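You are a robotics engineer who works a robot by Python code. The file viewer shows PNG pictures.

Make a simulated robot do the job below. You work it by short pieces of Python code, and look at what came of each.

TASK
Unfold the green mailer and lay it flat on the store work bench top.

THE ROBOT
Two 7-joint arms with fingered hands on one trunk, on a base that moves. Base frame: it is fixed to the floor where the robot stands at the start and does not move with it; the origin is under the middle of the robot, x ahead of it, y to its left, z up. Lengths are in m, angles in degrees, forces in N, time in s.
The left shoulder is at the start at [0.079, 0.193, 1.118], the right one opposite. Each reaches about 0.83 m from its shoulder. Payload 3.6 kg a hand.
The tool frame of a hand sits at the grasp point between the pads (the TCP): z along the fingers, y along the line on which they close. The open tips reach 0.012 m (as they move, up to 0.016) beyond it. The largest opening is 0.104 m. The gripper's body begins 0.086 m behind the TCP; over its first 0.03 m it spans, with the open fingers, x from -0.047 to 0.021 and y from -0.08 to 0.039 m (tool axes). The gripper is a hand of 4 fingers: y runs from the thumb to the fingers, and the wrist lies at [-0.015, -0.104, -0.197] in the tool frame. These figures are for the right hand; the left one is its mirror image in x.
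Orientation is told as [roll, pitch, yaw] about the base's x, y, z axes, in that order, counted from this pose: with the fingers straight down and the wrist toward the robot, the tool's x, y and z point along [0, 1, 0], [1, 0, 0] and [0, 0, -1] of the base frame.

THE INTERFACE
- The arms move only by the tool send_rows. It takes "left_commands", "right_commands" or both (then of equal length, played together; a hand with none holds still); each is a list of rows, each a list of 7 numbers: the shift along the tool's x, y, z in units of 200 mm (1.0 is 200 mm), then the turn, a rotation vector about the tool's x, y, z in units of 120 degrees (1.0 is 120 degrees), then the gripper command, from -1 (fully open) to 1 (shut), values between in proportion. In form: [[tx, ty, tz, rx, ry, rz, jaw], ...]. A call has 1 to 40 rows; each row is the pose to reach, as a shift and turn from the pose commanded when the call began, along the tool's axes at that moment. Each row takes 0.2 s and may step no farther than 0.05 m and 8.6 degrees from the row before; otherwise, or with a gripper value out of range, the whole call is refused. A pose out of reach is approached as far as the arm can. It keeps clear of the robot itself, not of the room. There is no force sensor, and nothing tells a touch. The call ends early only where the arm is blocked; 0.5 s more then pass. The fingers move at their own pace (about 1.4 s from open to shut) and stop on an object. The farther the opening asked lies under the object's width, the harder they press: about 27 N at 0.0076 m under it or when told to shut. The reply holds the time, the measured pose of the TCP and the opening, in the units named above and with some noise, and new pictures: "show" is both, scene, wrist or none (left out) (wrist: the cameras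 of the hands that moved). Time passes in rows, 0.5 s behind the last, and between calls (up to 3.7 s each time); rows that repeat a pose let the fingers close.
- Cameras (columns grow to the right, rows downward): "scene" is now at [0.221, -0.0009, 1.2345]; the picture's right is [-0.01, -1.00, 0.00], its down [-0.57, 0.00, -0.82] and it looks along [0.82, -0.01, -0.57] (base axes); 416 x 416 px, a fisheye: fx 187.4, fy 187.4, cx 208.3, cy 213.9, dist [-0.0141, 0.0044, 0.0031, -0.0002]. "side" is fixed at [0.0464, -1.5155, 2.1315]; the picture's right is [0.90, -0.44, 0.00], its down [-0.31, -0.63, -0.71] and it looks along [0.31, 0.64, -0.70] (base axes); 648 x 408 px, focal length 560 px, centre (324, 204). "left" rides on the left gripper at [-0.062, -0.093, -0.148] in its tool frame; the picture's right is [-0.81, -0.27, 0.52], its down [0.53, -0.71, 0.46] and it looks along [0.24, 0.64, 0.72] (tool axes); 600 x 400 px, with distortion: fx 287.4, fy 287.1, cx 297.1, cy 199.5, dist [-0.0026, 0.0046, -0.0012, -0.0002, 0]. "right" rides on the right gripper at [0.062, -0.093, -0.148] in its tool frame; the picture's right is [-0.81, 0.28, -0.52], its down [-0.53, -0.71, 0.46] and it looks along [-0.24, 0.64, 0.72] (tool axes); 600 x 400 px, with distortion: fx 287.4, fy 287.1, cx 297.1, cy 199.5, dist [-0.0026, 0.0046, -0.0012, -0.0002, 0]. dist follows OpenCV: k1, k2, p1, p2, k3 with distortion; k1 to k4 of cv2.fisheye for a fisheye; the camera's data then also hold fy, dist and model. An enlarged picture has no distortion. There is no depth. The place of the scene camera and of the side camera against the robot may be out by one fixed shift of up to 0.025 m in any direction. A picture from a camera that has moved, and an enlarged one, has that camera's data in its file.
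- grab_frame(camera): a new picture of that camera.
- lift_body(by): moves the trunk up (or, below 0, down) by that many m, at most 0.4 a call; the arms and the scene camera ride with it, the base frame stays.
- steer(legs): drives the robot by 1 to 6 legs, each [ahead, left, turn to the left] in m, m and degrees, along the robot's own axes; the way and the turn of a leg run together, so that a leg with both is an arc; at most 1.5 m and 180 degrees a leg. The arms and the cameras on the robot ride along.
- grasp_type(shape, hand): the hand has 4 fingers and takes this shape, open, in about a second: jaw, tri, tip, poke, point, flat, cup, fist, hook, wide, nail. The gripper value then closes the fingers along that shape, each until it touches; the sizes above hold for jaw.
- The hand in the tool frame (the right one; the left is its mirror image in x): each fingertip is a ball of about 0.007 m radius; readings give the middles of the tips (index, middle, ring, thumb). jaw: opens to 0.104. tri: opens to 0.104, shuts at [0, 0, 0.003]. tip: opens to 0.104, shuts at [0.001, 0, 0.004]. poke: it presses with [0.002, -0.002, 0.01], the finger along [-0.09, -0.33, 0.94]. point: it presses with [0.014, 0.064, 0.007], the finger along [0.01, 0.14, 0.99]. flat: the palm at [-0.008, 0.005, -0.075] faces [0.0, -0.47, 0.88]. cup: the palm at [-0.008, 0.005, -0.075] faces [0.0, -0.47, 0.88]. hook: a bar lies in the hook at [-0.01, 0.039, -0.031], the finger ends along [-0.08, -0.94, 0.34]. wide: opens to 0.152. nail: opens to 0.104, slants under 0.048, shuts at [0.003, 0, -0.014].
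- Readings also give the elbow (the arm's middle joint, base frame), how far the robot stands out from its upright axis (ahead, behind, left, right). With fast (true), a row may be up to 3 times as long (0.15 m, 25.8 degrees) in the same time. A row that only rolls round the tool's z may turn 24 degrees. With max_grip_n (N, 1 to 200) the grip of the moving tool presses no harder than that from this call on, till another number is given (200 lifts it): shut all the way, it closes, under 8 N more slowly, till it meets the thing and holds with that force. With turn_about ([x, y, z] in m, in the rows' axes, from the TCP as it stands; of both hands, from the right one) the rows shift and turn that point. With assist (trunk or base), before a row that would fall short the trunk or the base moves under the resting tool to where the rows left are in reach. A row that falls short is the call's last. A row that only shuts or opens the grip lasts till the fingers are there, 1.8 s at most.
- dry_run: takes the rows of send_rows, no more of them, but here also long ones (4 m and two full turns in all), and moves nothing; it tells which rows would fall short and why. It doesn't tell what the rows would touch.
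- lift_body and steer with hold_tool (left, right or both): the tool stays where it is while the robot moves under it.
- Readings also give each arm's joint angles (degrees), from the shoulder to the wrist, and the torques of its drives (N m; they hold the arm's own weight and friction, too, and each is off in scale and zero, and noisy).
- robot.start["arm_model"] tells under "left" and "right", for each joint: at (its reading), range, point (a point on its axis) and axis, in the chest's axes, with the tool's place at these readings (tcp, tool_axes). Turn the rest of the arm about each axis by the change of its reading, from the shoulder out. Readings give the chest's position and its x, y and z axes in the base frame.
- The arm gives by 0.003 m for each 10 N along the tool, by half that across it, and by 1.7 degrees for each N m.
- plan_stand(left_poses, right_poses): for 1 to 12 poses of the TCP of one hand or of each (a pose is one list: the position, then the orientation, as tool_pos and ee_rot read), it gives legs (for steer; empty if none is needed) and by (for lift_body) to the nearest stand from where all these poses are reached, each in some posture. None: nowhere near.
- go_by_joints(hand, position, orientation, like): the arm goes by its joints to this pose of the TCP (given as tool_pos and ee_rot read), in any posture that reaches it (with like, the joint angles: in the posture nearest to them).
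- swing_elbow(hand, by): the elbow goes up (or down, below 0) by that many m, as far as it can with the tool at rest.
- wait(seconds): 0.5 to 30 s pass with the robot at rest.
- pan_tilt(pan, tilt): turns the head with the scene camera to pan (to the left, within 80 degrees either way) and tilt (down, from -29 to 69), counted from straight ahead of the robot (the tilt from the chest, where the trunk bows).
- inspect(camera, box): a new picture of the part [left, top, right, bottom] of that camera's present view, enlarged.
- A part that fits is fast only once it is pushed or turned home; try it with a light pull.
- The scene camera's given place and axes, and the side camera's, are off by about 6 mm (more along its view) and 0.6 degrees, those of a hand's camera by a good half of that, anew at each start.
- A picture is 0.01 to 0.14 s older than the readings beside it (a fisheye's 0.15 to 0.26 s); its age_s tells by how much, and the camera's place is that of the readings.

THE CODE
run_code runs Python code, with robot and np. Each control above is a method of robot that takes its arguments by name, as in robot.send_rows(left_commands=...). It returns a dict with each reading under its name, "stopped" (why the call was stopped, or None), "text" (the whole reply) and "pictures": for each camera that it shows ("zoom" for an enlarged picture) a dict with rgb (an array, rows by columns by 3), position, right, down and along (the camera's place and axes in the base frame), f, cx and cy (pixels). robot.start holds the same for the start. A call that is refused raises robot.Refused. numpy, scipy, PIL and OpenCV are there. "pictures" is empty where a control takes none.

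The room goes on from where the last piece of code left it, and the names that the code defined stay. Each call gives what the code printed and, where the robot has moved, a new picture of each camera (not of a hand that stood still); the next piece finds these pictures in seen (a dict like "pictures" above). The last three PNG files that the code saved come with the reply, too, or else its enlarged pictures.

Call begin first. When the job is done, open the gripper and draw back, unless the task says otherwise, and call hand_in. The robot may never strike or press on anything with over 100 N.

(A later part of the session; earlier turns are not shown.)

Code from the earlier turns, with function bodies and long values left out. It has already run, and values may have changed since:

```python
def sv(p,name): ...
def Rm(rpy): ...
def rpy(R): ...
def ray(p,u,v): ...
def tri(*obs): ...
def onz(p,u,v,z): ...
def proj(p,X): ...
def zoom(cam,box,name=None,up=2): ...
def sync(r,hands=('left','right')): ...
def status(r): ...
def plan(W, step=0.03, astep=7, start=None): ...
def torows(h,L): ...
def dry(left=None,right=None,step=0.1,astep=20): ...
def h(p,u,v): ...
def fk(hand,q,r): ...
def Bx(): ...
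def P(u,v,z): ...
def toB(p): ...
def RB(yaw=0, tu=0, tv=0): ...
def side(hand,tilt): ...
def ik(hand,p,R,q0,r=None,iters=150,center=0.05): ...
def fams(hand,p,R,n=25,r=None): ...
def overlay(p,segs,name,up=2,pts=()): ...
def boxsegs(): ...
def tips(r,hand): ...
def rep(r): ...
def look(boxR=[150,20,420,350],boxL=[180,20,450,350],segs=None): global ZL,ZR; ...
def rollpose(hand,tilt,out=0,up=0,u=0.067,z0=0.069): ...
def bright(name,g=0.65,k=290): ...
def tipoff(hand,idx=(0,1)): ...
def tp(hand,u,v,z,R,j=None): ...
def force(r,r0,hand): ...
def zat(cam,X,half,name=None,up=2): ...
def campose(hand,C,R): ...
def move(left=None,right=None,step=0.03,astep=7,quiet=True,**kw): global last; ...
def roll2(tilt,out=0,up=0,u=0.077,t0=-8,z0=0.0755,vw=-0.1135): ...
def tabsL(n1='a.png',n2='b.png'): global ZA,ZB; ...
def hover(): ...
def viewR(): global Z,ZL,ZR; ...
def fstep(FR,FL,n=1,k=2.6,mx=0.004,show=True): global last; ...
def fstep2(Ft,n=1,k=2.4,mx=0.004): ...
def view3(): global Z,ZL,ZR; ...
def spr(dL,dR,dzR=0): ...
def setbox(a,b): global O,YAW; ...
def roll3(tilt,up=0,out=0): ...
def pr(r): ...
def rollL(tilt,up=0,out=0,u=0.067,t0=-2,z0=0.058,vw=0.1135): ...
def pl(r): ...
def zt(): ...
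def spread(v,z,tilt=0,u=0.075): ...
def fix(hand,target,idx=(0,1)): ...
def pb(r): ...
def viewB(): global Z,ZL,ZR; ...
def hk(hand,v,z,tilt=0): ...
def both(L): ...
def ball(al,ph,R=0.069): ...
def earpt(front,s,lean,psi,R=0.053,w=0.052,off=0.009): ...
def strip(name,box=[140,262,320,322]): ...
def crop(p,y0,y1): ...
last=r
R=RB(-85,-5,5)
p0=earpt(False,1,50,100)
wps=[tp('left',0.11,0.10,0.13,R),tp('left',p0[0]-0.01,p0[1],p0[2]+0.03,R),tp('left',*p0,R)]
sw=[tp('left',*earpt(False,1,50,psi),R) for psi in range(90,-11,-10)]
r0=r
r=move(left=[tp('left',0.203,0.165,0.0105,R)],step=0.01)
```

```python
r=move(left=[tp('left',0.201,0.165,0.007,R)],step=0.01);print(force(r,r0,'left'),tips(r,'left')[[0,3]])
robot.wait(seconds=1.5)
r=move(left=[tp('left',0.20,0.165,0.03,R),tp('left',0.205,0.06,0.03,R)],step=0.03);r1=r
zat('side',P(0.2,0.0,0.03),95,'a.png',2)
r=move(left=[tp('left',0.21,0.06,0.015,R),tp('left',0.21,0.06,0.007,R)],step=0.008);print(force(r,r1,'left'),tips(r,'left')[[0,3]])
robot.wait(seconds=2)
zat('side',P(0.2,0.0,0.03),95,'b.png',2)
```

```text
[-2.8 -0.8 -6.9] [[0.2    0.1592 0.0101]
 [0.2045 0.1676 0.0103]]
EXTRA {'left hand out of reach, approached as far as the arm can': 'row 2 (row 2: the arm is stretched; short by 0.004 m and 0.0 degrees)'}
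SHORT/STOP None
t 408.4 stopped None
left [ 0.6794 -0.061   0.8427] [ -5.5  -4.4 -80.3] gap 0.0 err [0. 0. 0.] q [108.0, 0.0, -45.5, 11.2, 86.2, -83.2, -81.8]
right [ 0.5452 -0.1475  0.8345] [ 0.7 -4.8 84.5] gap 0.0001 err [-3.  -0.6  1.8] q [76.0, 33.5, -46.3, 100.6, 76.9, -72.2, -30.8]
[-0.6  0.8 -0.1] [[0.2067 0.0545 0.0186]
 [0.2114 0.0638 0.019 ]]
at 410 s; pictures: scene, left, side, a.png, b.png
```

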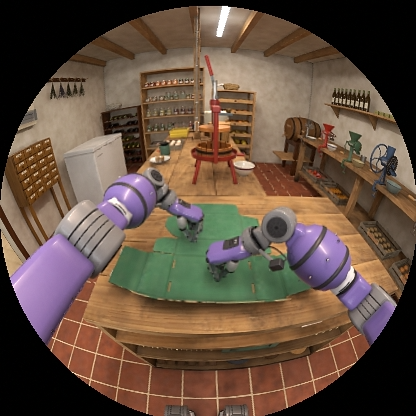

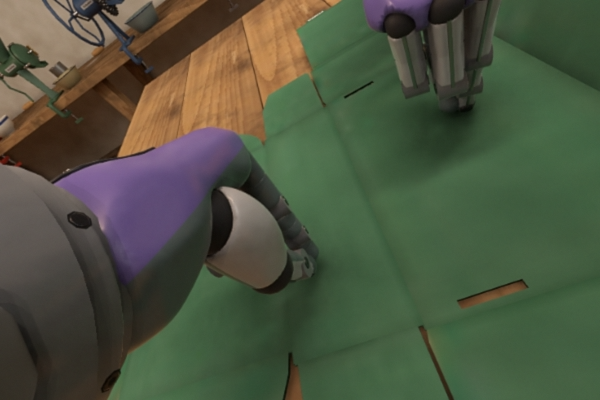

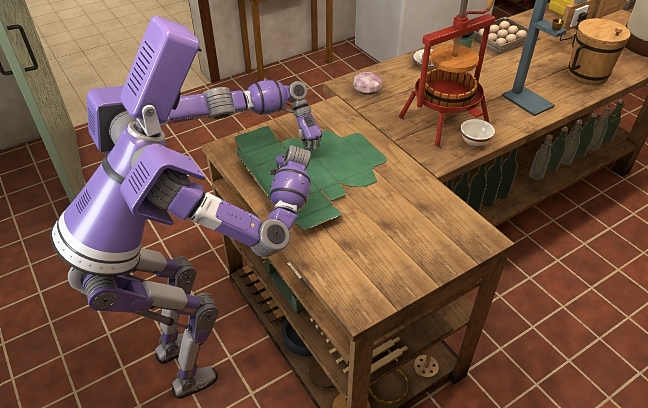

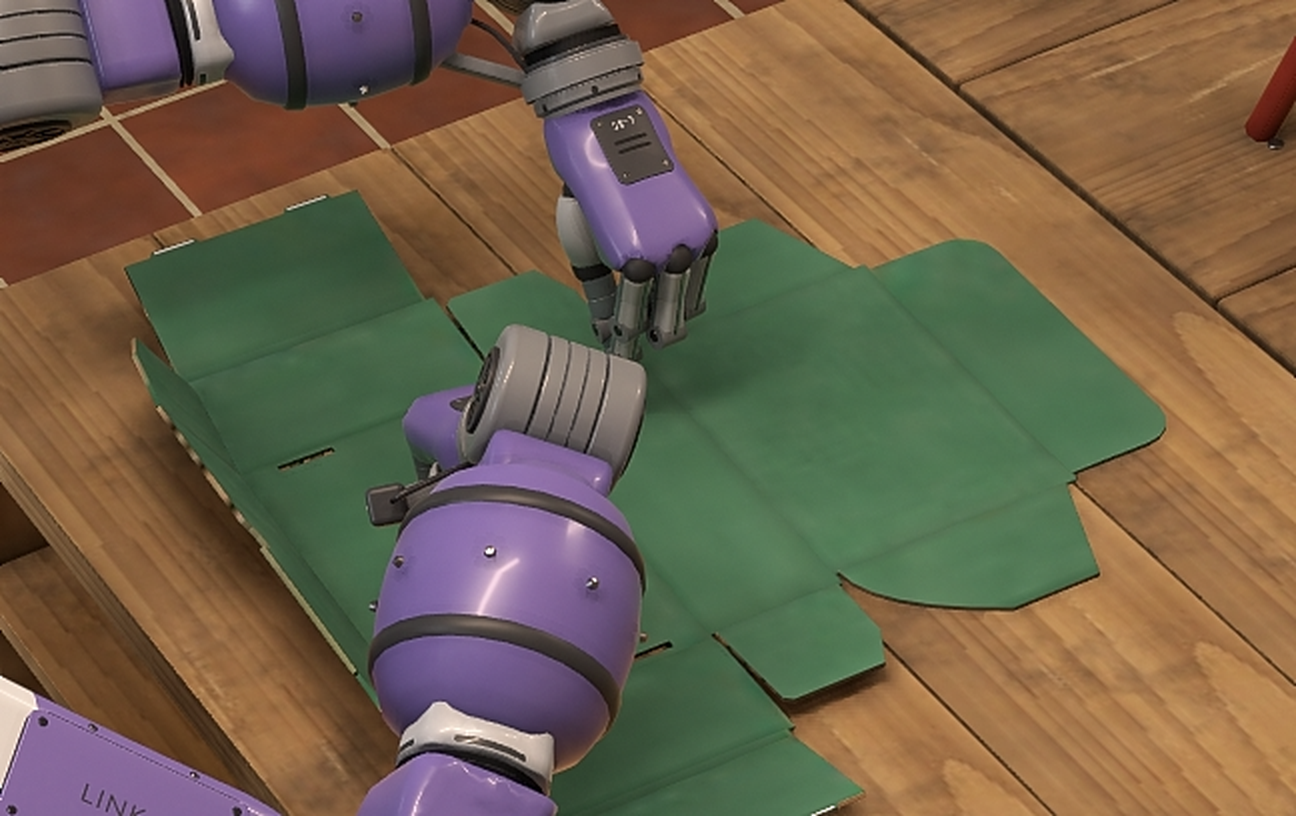

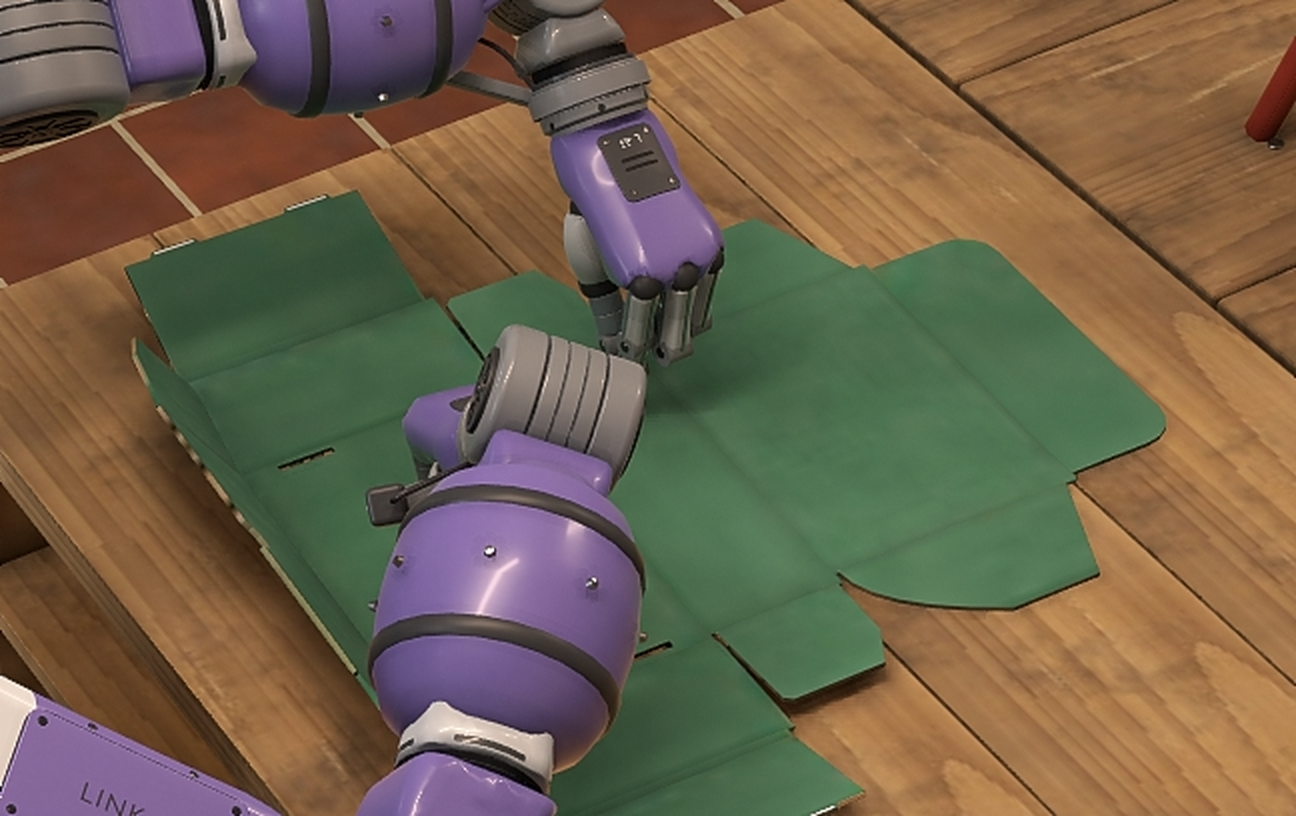

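```python
R=RB(-80,-5,-3)
r=move(left=[tp('left',0.17,0.08,0.06,R),tp('left',0.03,0.06,0.10,R)]);sync(r,['left']);status(r)
def fw(lean,v=0.06,w=0.06,off=0.010):
    l=np.radians(lean);return np.array([-w*np.sin(l)+off*np.cos(l),v,0.001+w*np.cos(l)+off*np.sin(l)])
print([fw(l).round(3) for l in (10,30,60,90)])
wps=[tp('left',*fw(l),R) for l in (5,15,25,35,45,55,65,75,85)]
dry(left=wps)
r=move(left=wps[:1],step=0.02);r0=r
r=move(left=wps[1:5],step=0.02);print(force(r,r0,'left'),tips(r,'left')[[0,3]])
zat('side',P(0.05,0.0,0.03),80,'a.png',2)
```

```text
t 412.8 stopped None
left [ 0.5033 -0.0749  0.9256] [  2.4  -5.6 -75.8] gap 0.0 err [0. 0. 0.] q [82.4, 36.5, -42.6, 112.8, 82.4, -79.5, -23.1]
right [ 0.5451 -0.1473  0.8344] [ 0.8 -4.7 84.5] gap 0.0001 err [-3.1 -0.4  1.7] q [75.9, 33.5, -46.2, 100.6, 76.9, -72.2, -30.8]
[array([-0.001,  0.06 ,  0.062]), array([-0.021,  0.06 ,  0.058]), array([-0.047,  0.06 ,  0.04 ]), array([-0.06 ,  0.06 ,  0.011])]
every row is in reach
left fingertips at the last pose, as now bent (base frame): [[0.412, -0.084, 0.836], [0.418, -0.072, 0.897], [0.433, -0.066, 0.906], [0.415, -0.075, 0.837]]
[-0.1 -2.7 -5.2] [[-0.0346  0.0541  0.0516]
 [-0.0301  0.0631  0.0528]]
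at 415 s; pictures: scene, left, side, a.png
```

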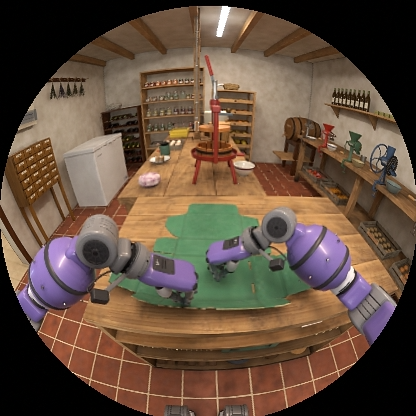

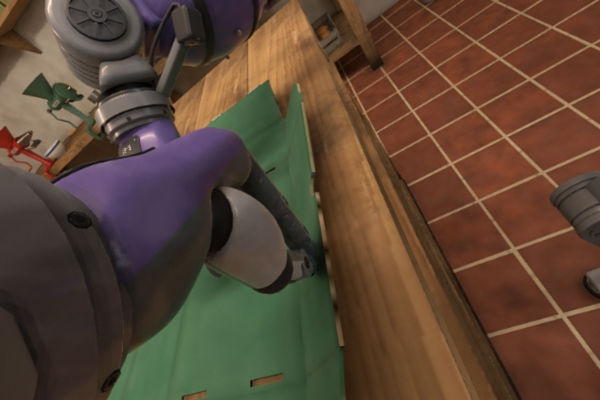

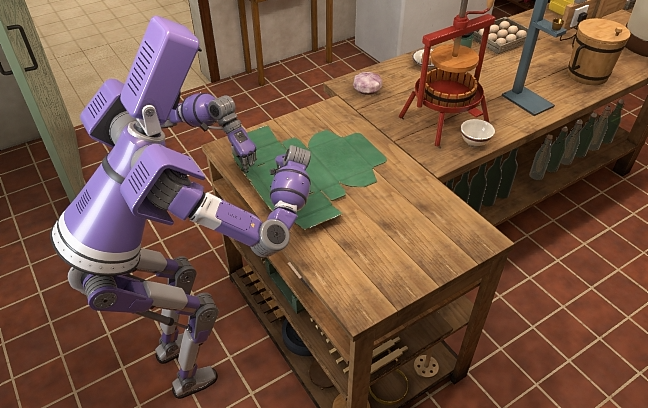

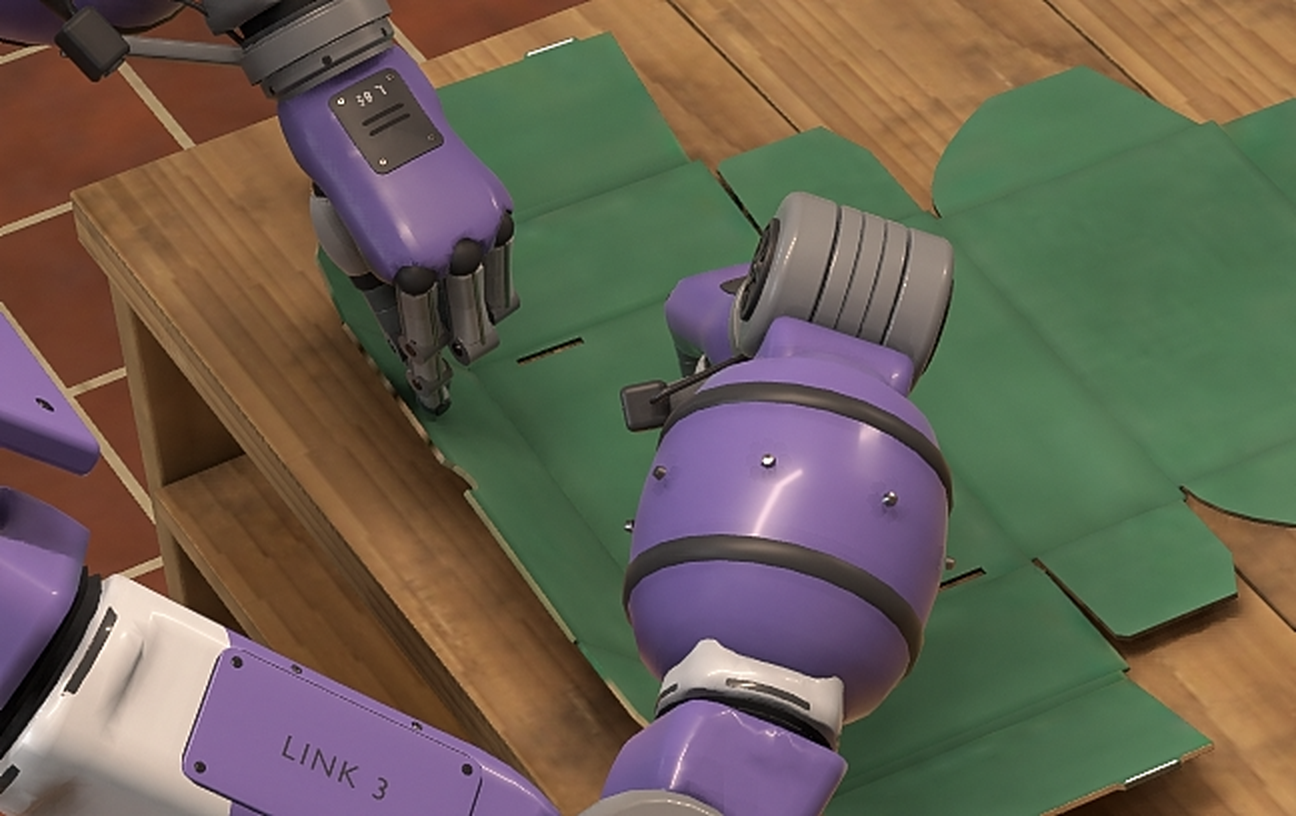

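```python
r=move(left=wps[5:]+[tp('left',-0.06,0.06,0.011,R)],step=0.02);print(force(r,r0,'left'),tips(r,'left')[[0,3]])
r=move(left=[tp('left',-0.06,0.06,0.007,R)],step=0.02);print(force(r,r0,'left'),tips(r,'left')[[0,3]])
robot.wait(seconds=3)
zat('side',P(0.05,0.0,0.03),80,'a.png',2)
r=move(left=[tp('left',-0.055,0.06,0.03,R),tp('left',-0.04,0.10,0.11,R)],step=0.015)
zat('side',P(0.05,0.0,0.03),80,'b.png',2)
zoom('scene',[100,170,320,330],'c.png',2)
```

```text
[ 0.4 -2.  -6.5] [[-0.0609  0.0561  0.0124]
 [-0.0554  0.0651  0.0132]]
[  1.9  -4.8 -14.9] [[-0.0635  0.0551  0.0122]
 [-0.0578  0.0628  0.013 ]]
at 425 s; pictures: scene, left, side, a.png, b.png, c.png
```

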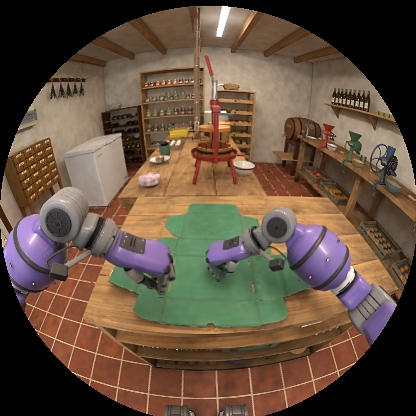

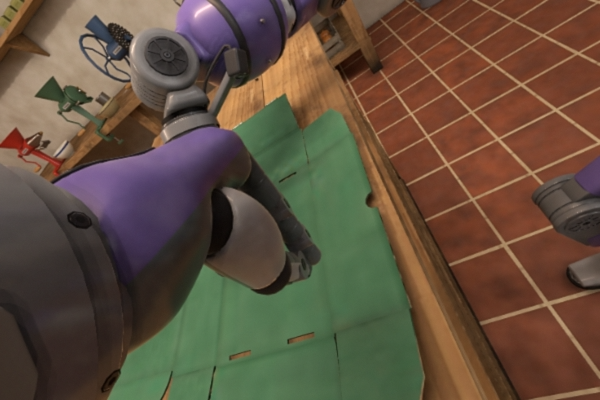

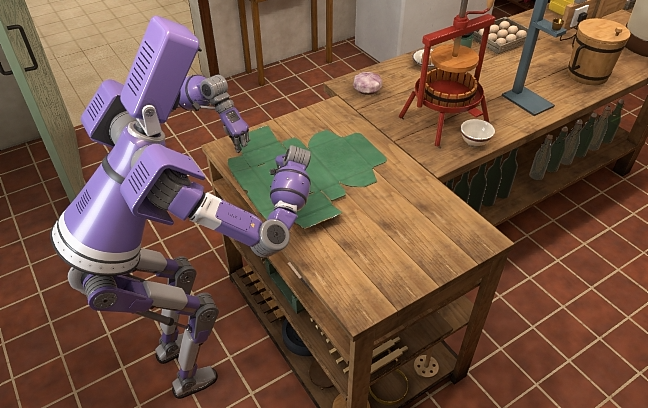

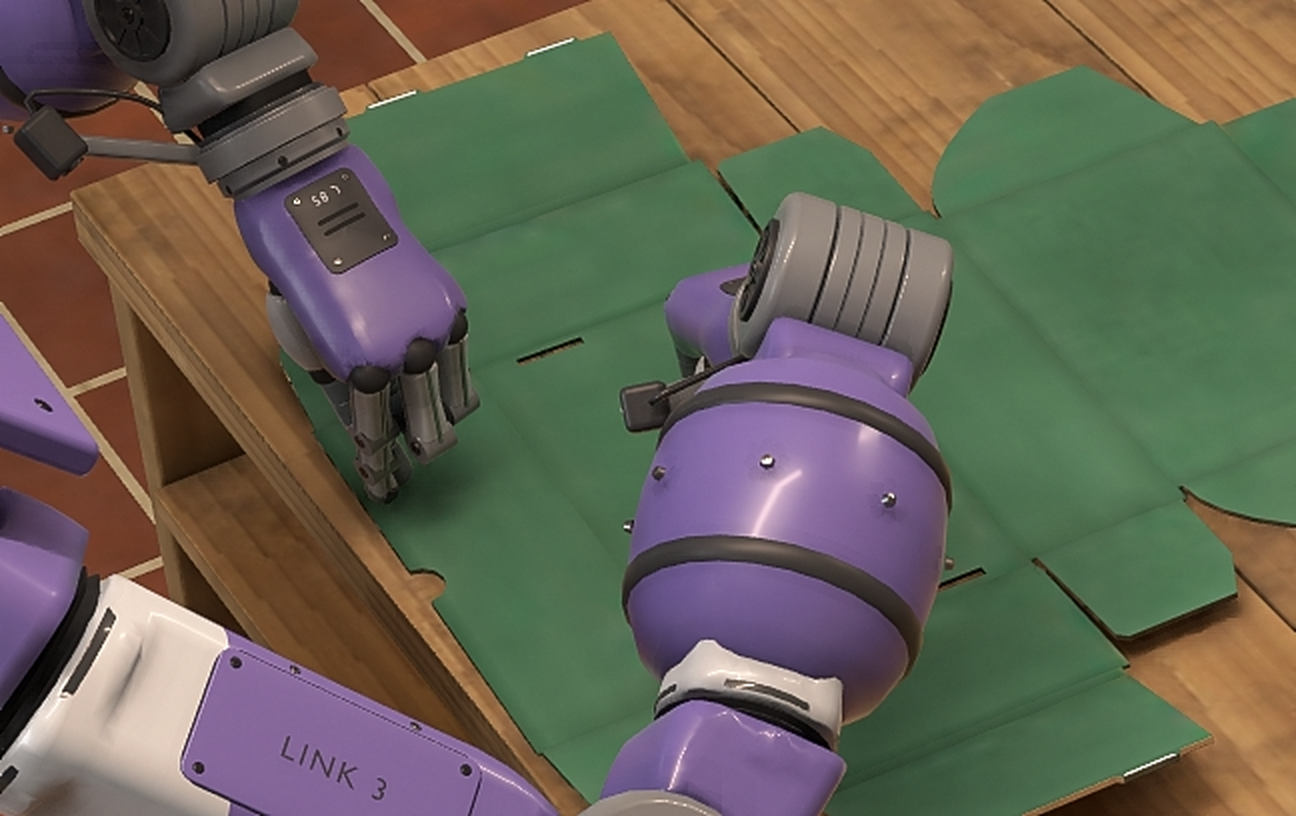

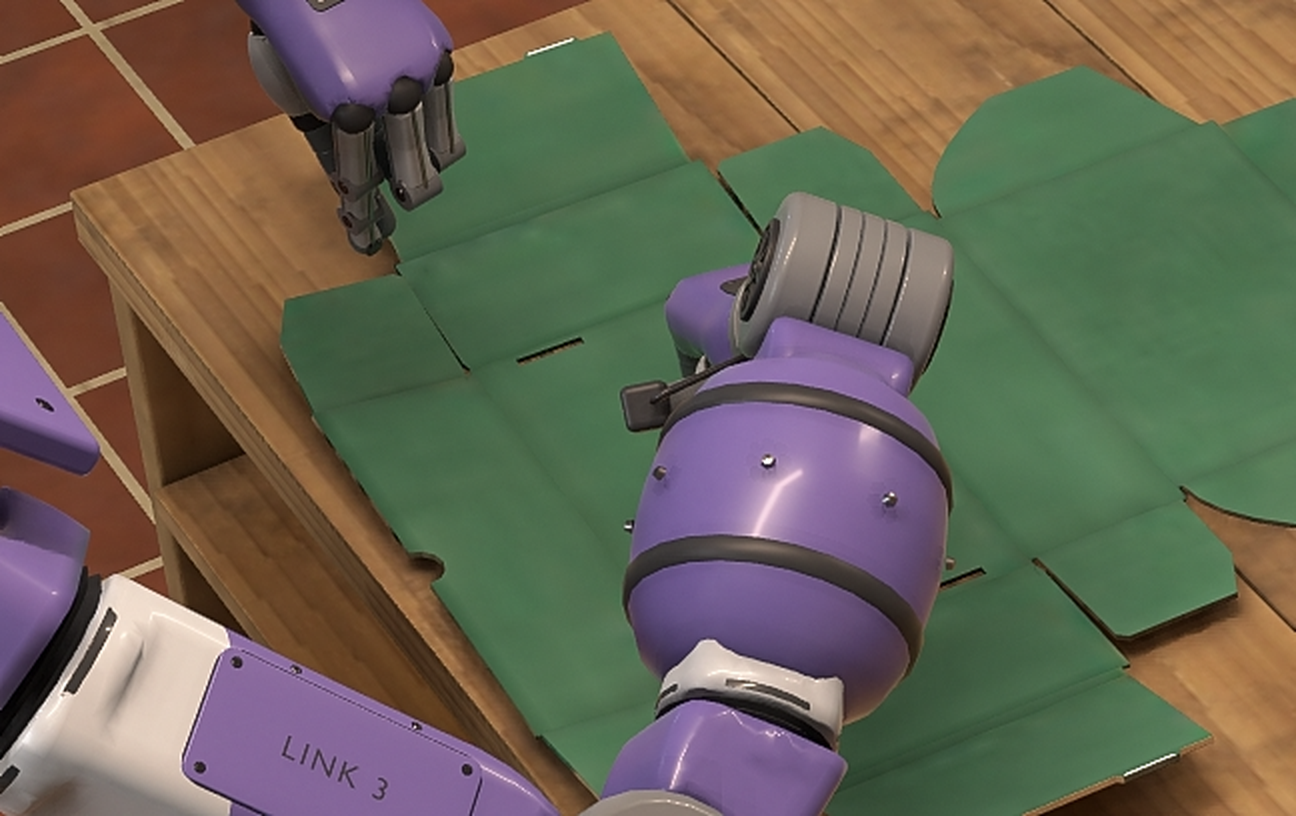

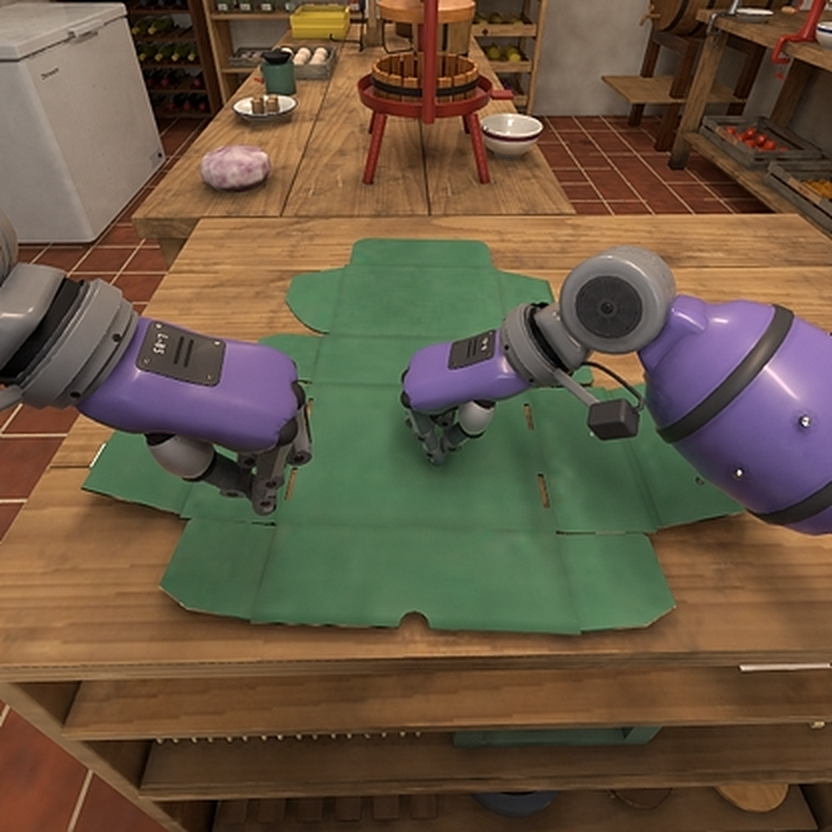

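```python
R=RB(-90,0,0)
r=move(left=[(P(0.076,0.23,0.08),R,0.0)]);r=move(left=[(P(0.076,0.23,0.08),R,-0.05)]);sync(r,['left'])
print(r['left_fingertips'],r['left_finger_gap']);print(tips(r,'left'))
zat('side',P(0.076,0.2,0.03),50,'a.png',2)
zoom('scene',[95,225,185,315],'b.png',2)
```

```text
[[-0.0005, 0.0335, 0.0044], [0.0091, -0.0044, -0.047], [0.0244, -0.0073, -0.0545], [0.0004, -0.0349, 0.0034]] 0.0539
[[0.0746 0.1955 0.0721]
 [0.0847 0.2334 0.1233]
 [0.1001 0.2363 0.1307]
 [0.0758 0.2639 0.0729]]
at 429 s; pictures: scene, left, side, a.png, b.png
```

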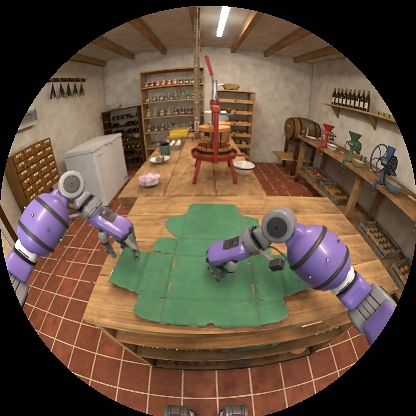

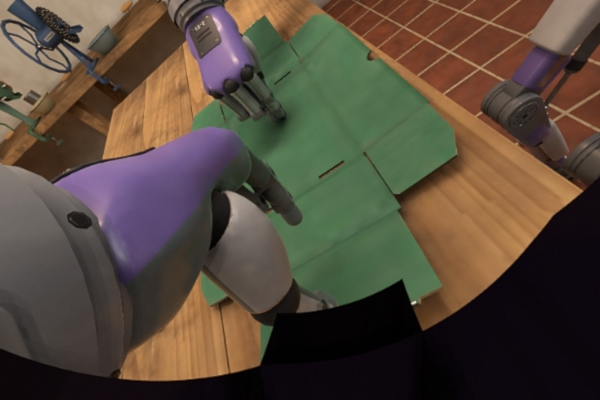

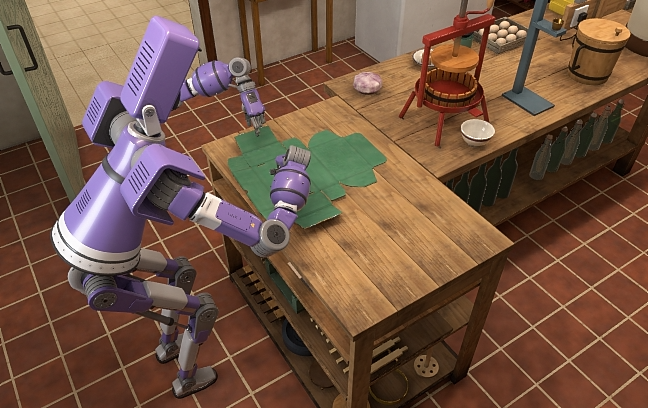

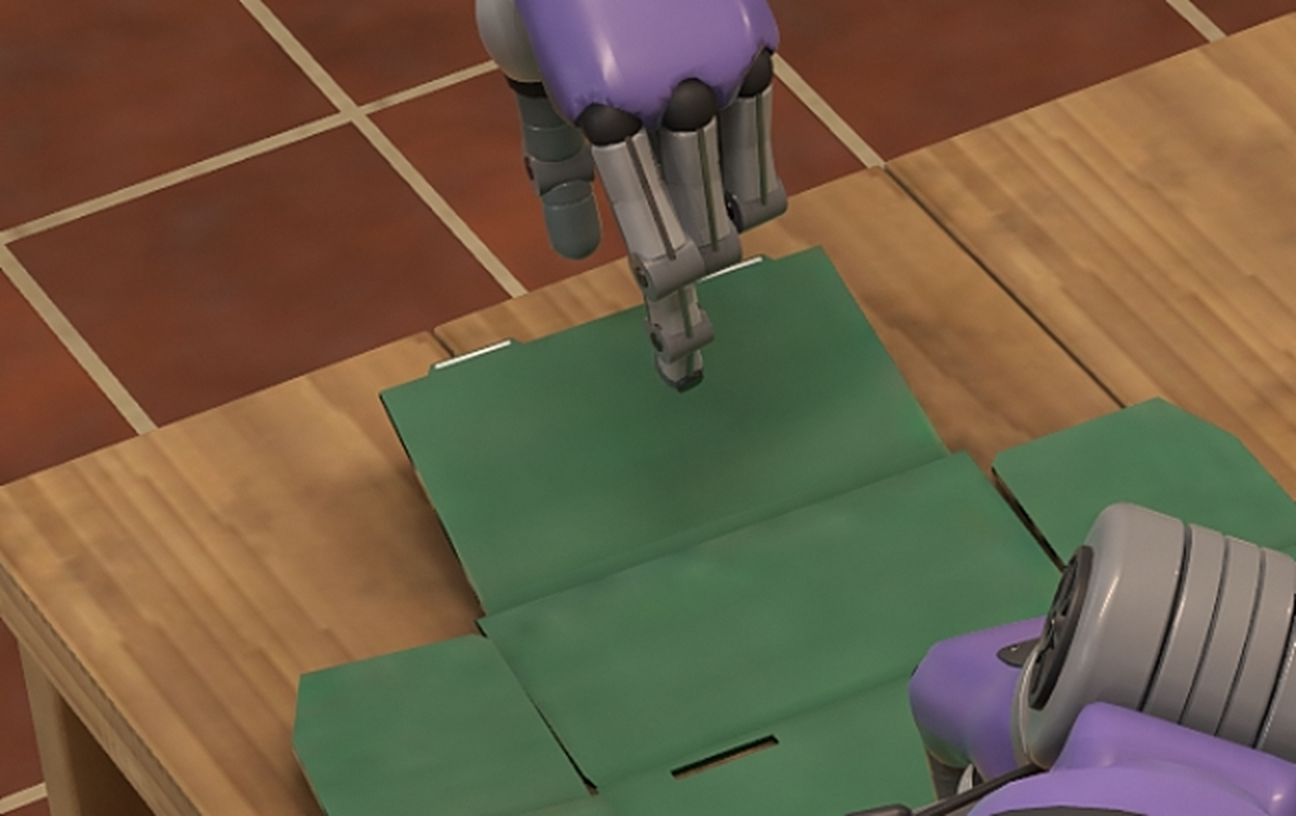

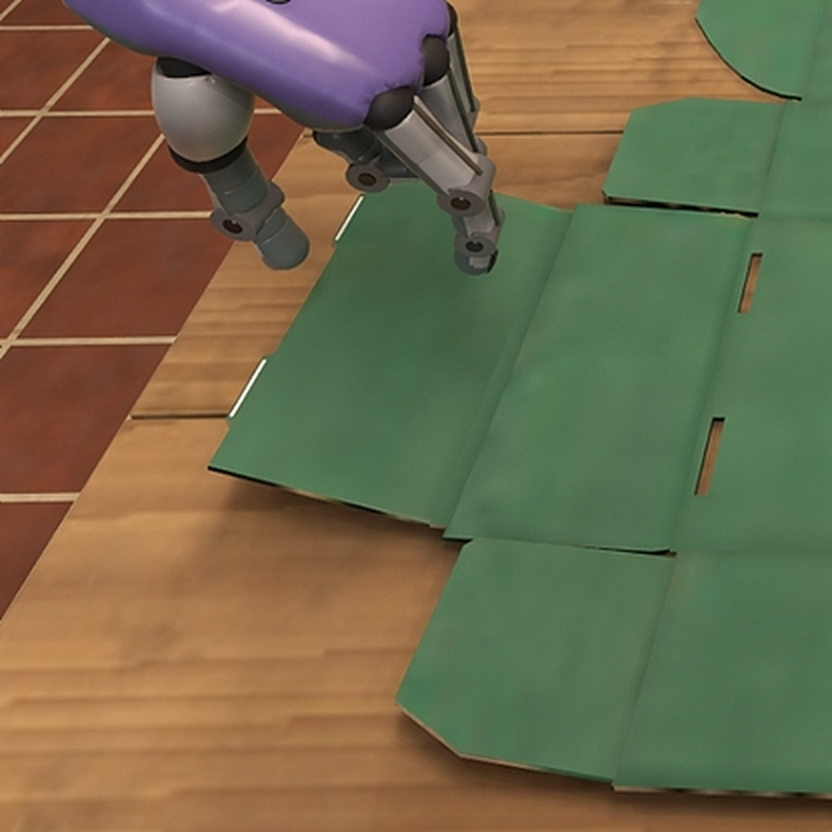

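```python
A=zat('side',P(0.076,0.2,0.03),50,'a.png',2)
B=zoom('scene',[95,225,185,315],'b.png',2)
print(type(A), A.keys() if isinstance(A,dict) else None)
for nm,a,b in [('slotF0',(673,776),(702,493)),('slotF1',(776,739),(718,420)),('wallF',(479,622),(443,538)),('flapF',(381,393),(208,468)),('wallB',(964,452),(578,205)),('earFL',(301,674),(396,703)),('earBL',(1157,398),(632,110)),('earBL2',(993,460),(603,196))]:
    X,e=tri(h(A,*a),h(B,*b));print(nm,toB(X),e)
PLh=seen['left']
for nm,q in [('slotF0',(343,161)),('slotF1',(319,176)),('wallF',(401,207)),('flapF',(441,286))]:
    print(nm,toB(onz(PLh,*q,0.819)))
```

```text
<class 'dict'> dict_keys(['position', 'right', 'down', 'along', 'f', 'cx', 'cy', 'age_s', 'rgb'])
slotF0 [ 0.0457  0.1242 -0.0236] [0.0078, 0.0078]
slotF1 [ 0.0773  0.1244 -0.0235] [0.0075, 0.0075]
wallF [ 0.0274  0.2173 -0.0266] [0.0074, 0.0074]
flapF [3.560e-02 2.994e-01 1.000e-04] [0.0082, 0.0082]
wallB [ 0.1789  0.2076 -0.0138] [0.0096, 0.0096]
earFL [-0.0315  0.2082 -0.0175] [0.0055, 0.0055]
earBL [ 0.2369  0.1962 -0.0079] [0.0101, 0.0101]
earBL2 [ 0.183   0.1968 -0.0114] [0.0093, 0.0093]
slotF0 [ 0.0234  0.1134 -0.0015]
slotF1 [ 0.0533  0.1124 -0.0015]
wallF [ 0.0019  0.1951 -0.0015]
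flapF [ 0.0104  0.2651 -0.0015]
at 429 s; pictures: a.png, b.png
```

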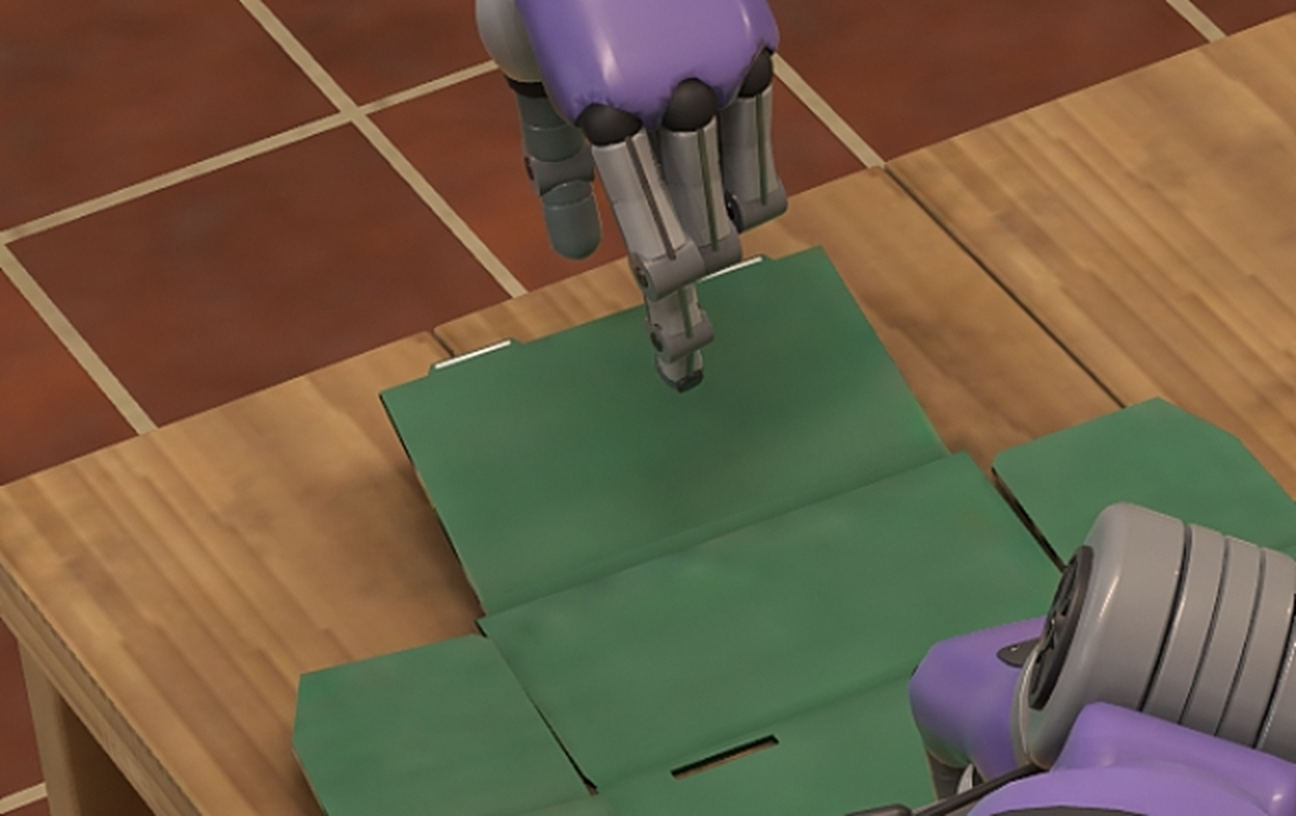

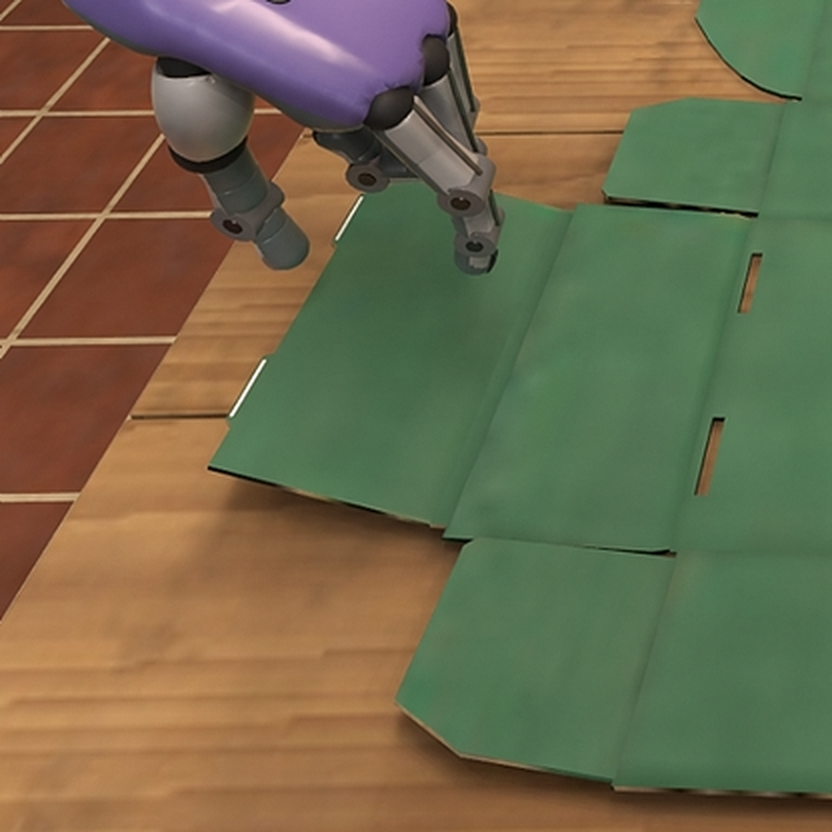

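```python
r=move(left=[(P(0.076,0.237,0.06),R,0.12)]);r=move(left=[(P(0.076,0.237,0.05),R,0.12)]);r0=r;print(tips(r,'left')[[0,3]])
r=move(left=[(P(0.077,0.237,0.017),R,0.12)],step=0.01);print(force(r,r0,'left'),tips(r,'left')[[0,3]])
r=move(left=[(P(0.077,0.237,0.0105),R,0.12)],step=0.01);print(force(r,r0,'left'),tips(r,'left')[[0,3]])
robot.wait(seconds=10)
B1=zoom('scene',[95,225,185,315],'a.png',2)
r=move(left=[(P(0.076,0.237,0.08),R,0.12)],step=0.012)
robot.wait(seconds=1)
A2=zat('side',P(0.076,0.2,0.03),50,'c.png',2)
B2=zoom('scene',[95,225,185,315],'b.png',2)
```

```text
[[0.0757 0.2067 0.0478]
 [0.0755 0.2678 0.0479]]
[-0.2 -0.3  0.1] [[0.0764 0.2089 0.0152]
 [0.0762 0.27   0.0155]]
[-1.6  0.  -2.7] [[0.0766 0.2076 0.01  ]
 [0.0768 0.2688 0.0107]]
at 445 s; pictures: scene, left, side, a.png, c.png, b.png
```

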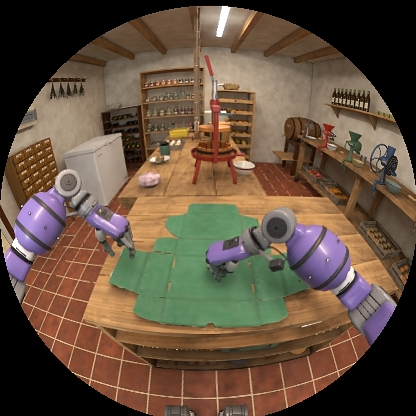

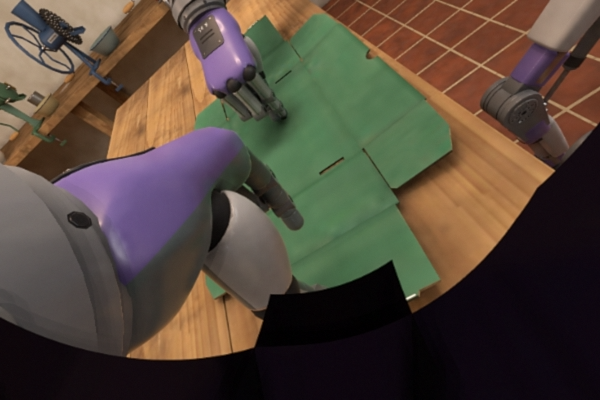

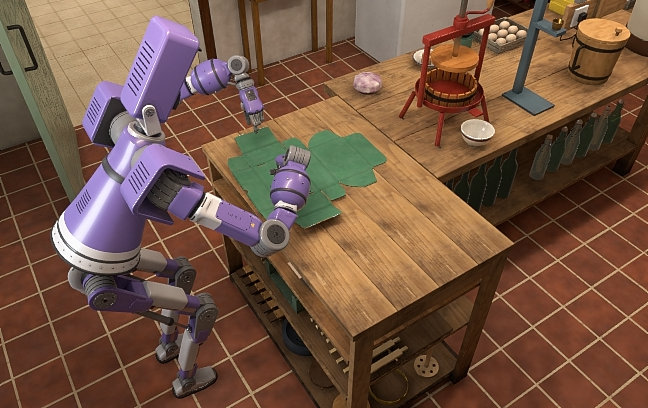

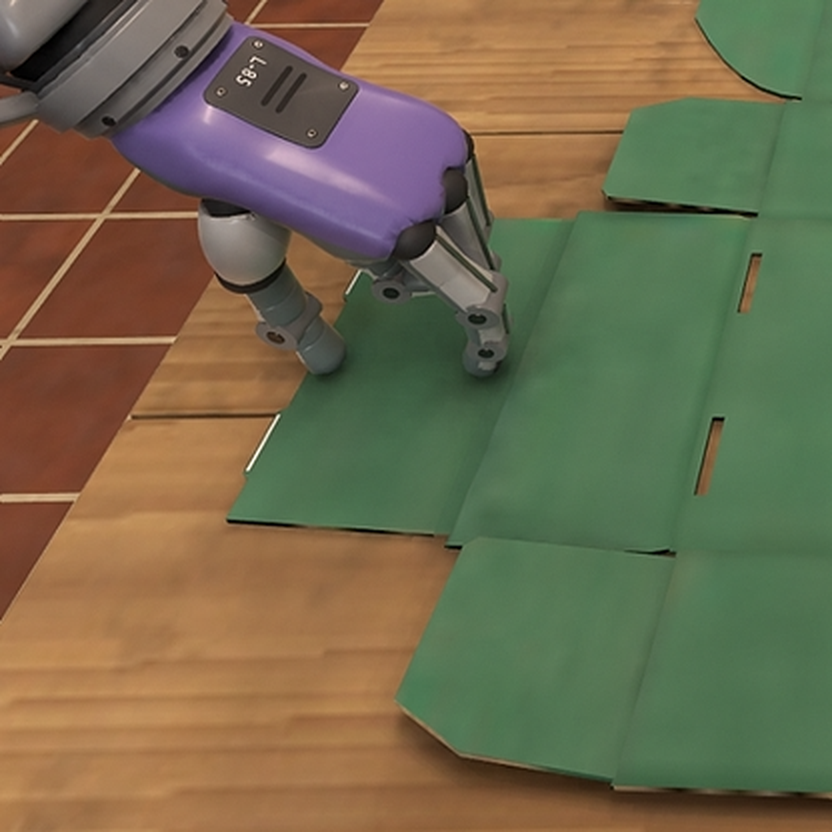

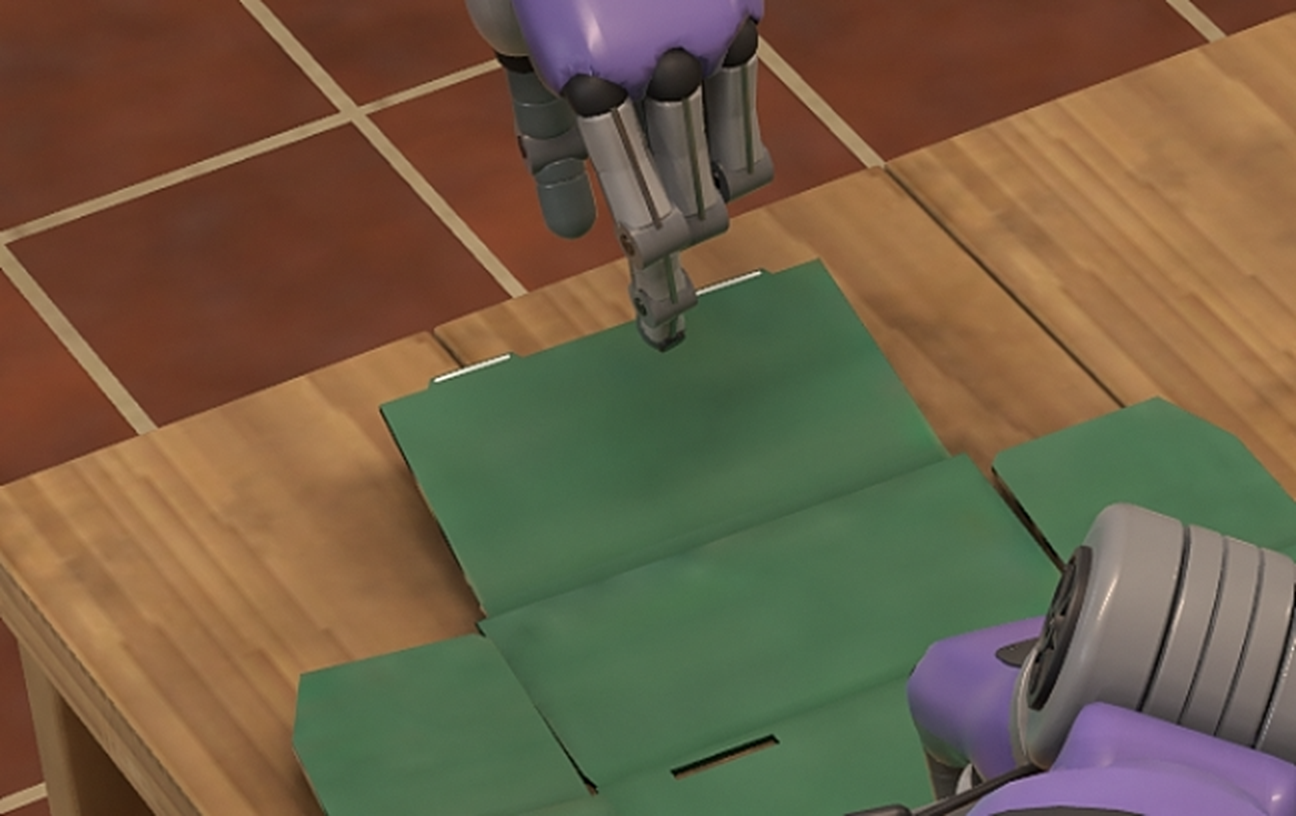

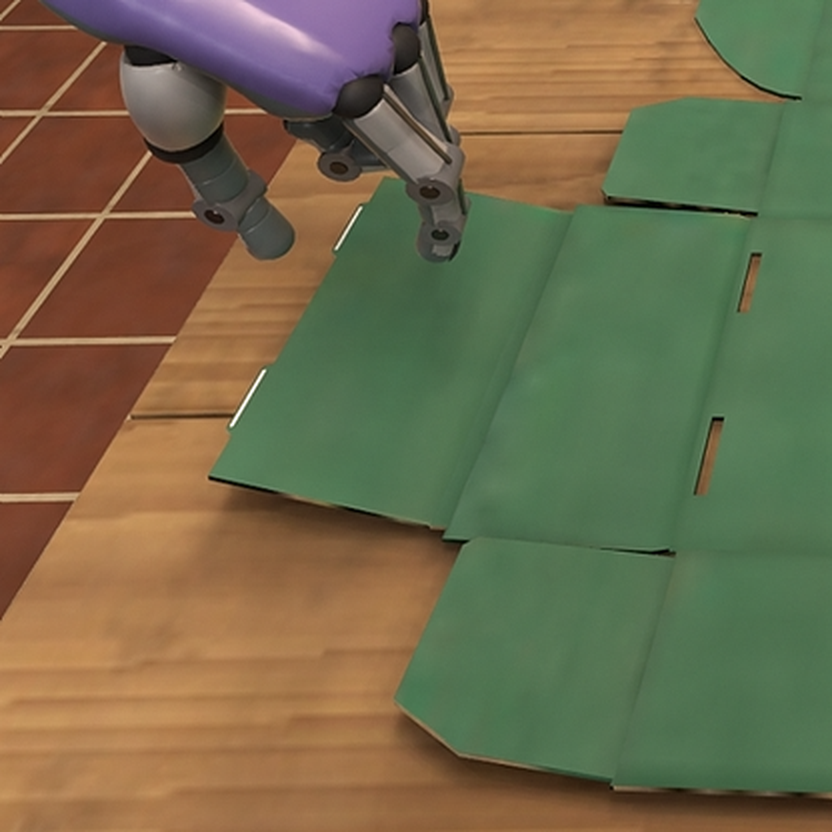

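```python
r=move(left=[(P(0.077,0.235,0.017),R,0.12)],step=0.015);print(force(r,r0,'left'),tips(r,'left')[[0,3]])
r=move(left=[(P(0.077,0.235,0.008),R,0.12)],step=0.01);print(force(r,r0,'left'),tips(r,'left')[[0,3]])
robot.wait(seconds=25)
B1=zoom('scene',[95,225,185,315],'a.png',2)
r=move(left=[(P(0.076,0.237,0.08),R,0.12)],step=0.012)
robot.wait(seconds=1)
B2=zoom('scene',[95,225,185,315],'b.png',2)
```

```text
[-0.3  0.1  0.5] [[0.078  0.2064 0.0135]
 [0.0776 0.2686 0.0145]]
[-0.9 -2.2 -8.9] [[0.0752 0.2075 0.0113]
 [0.0757 0.2681 0.0112]]
at 475 s; pictures: scene, side, a.png, b.png
```

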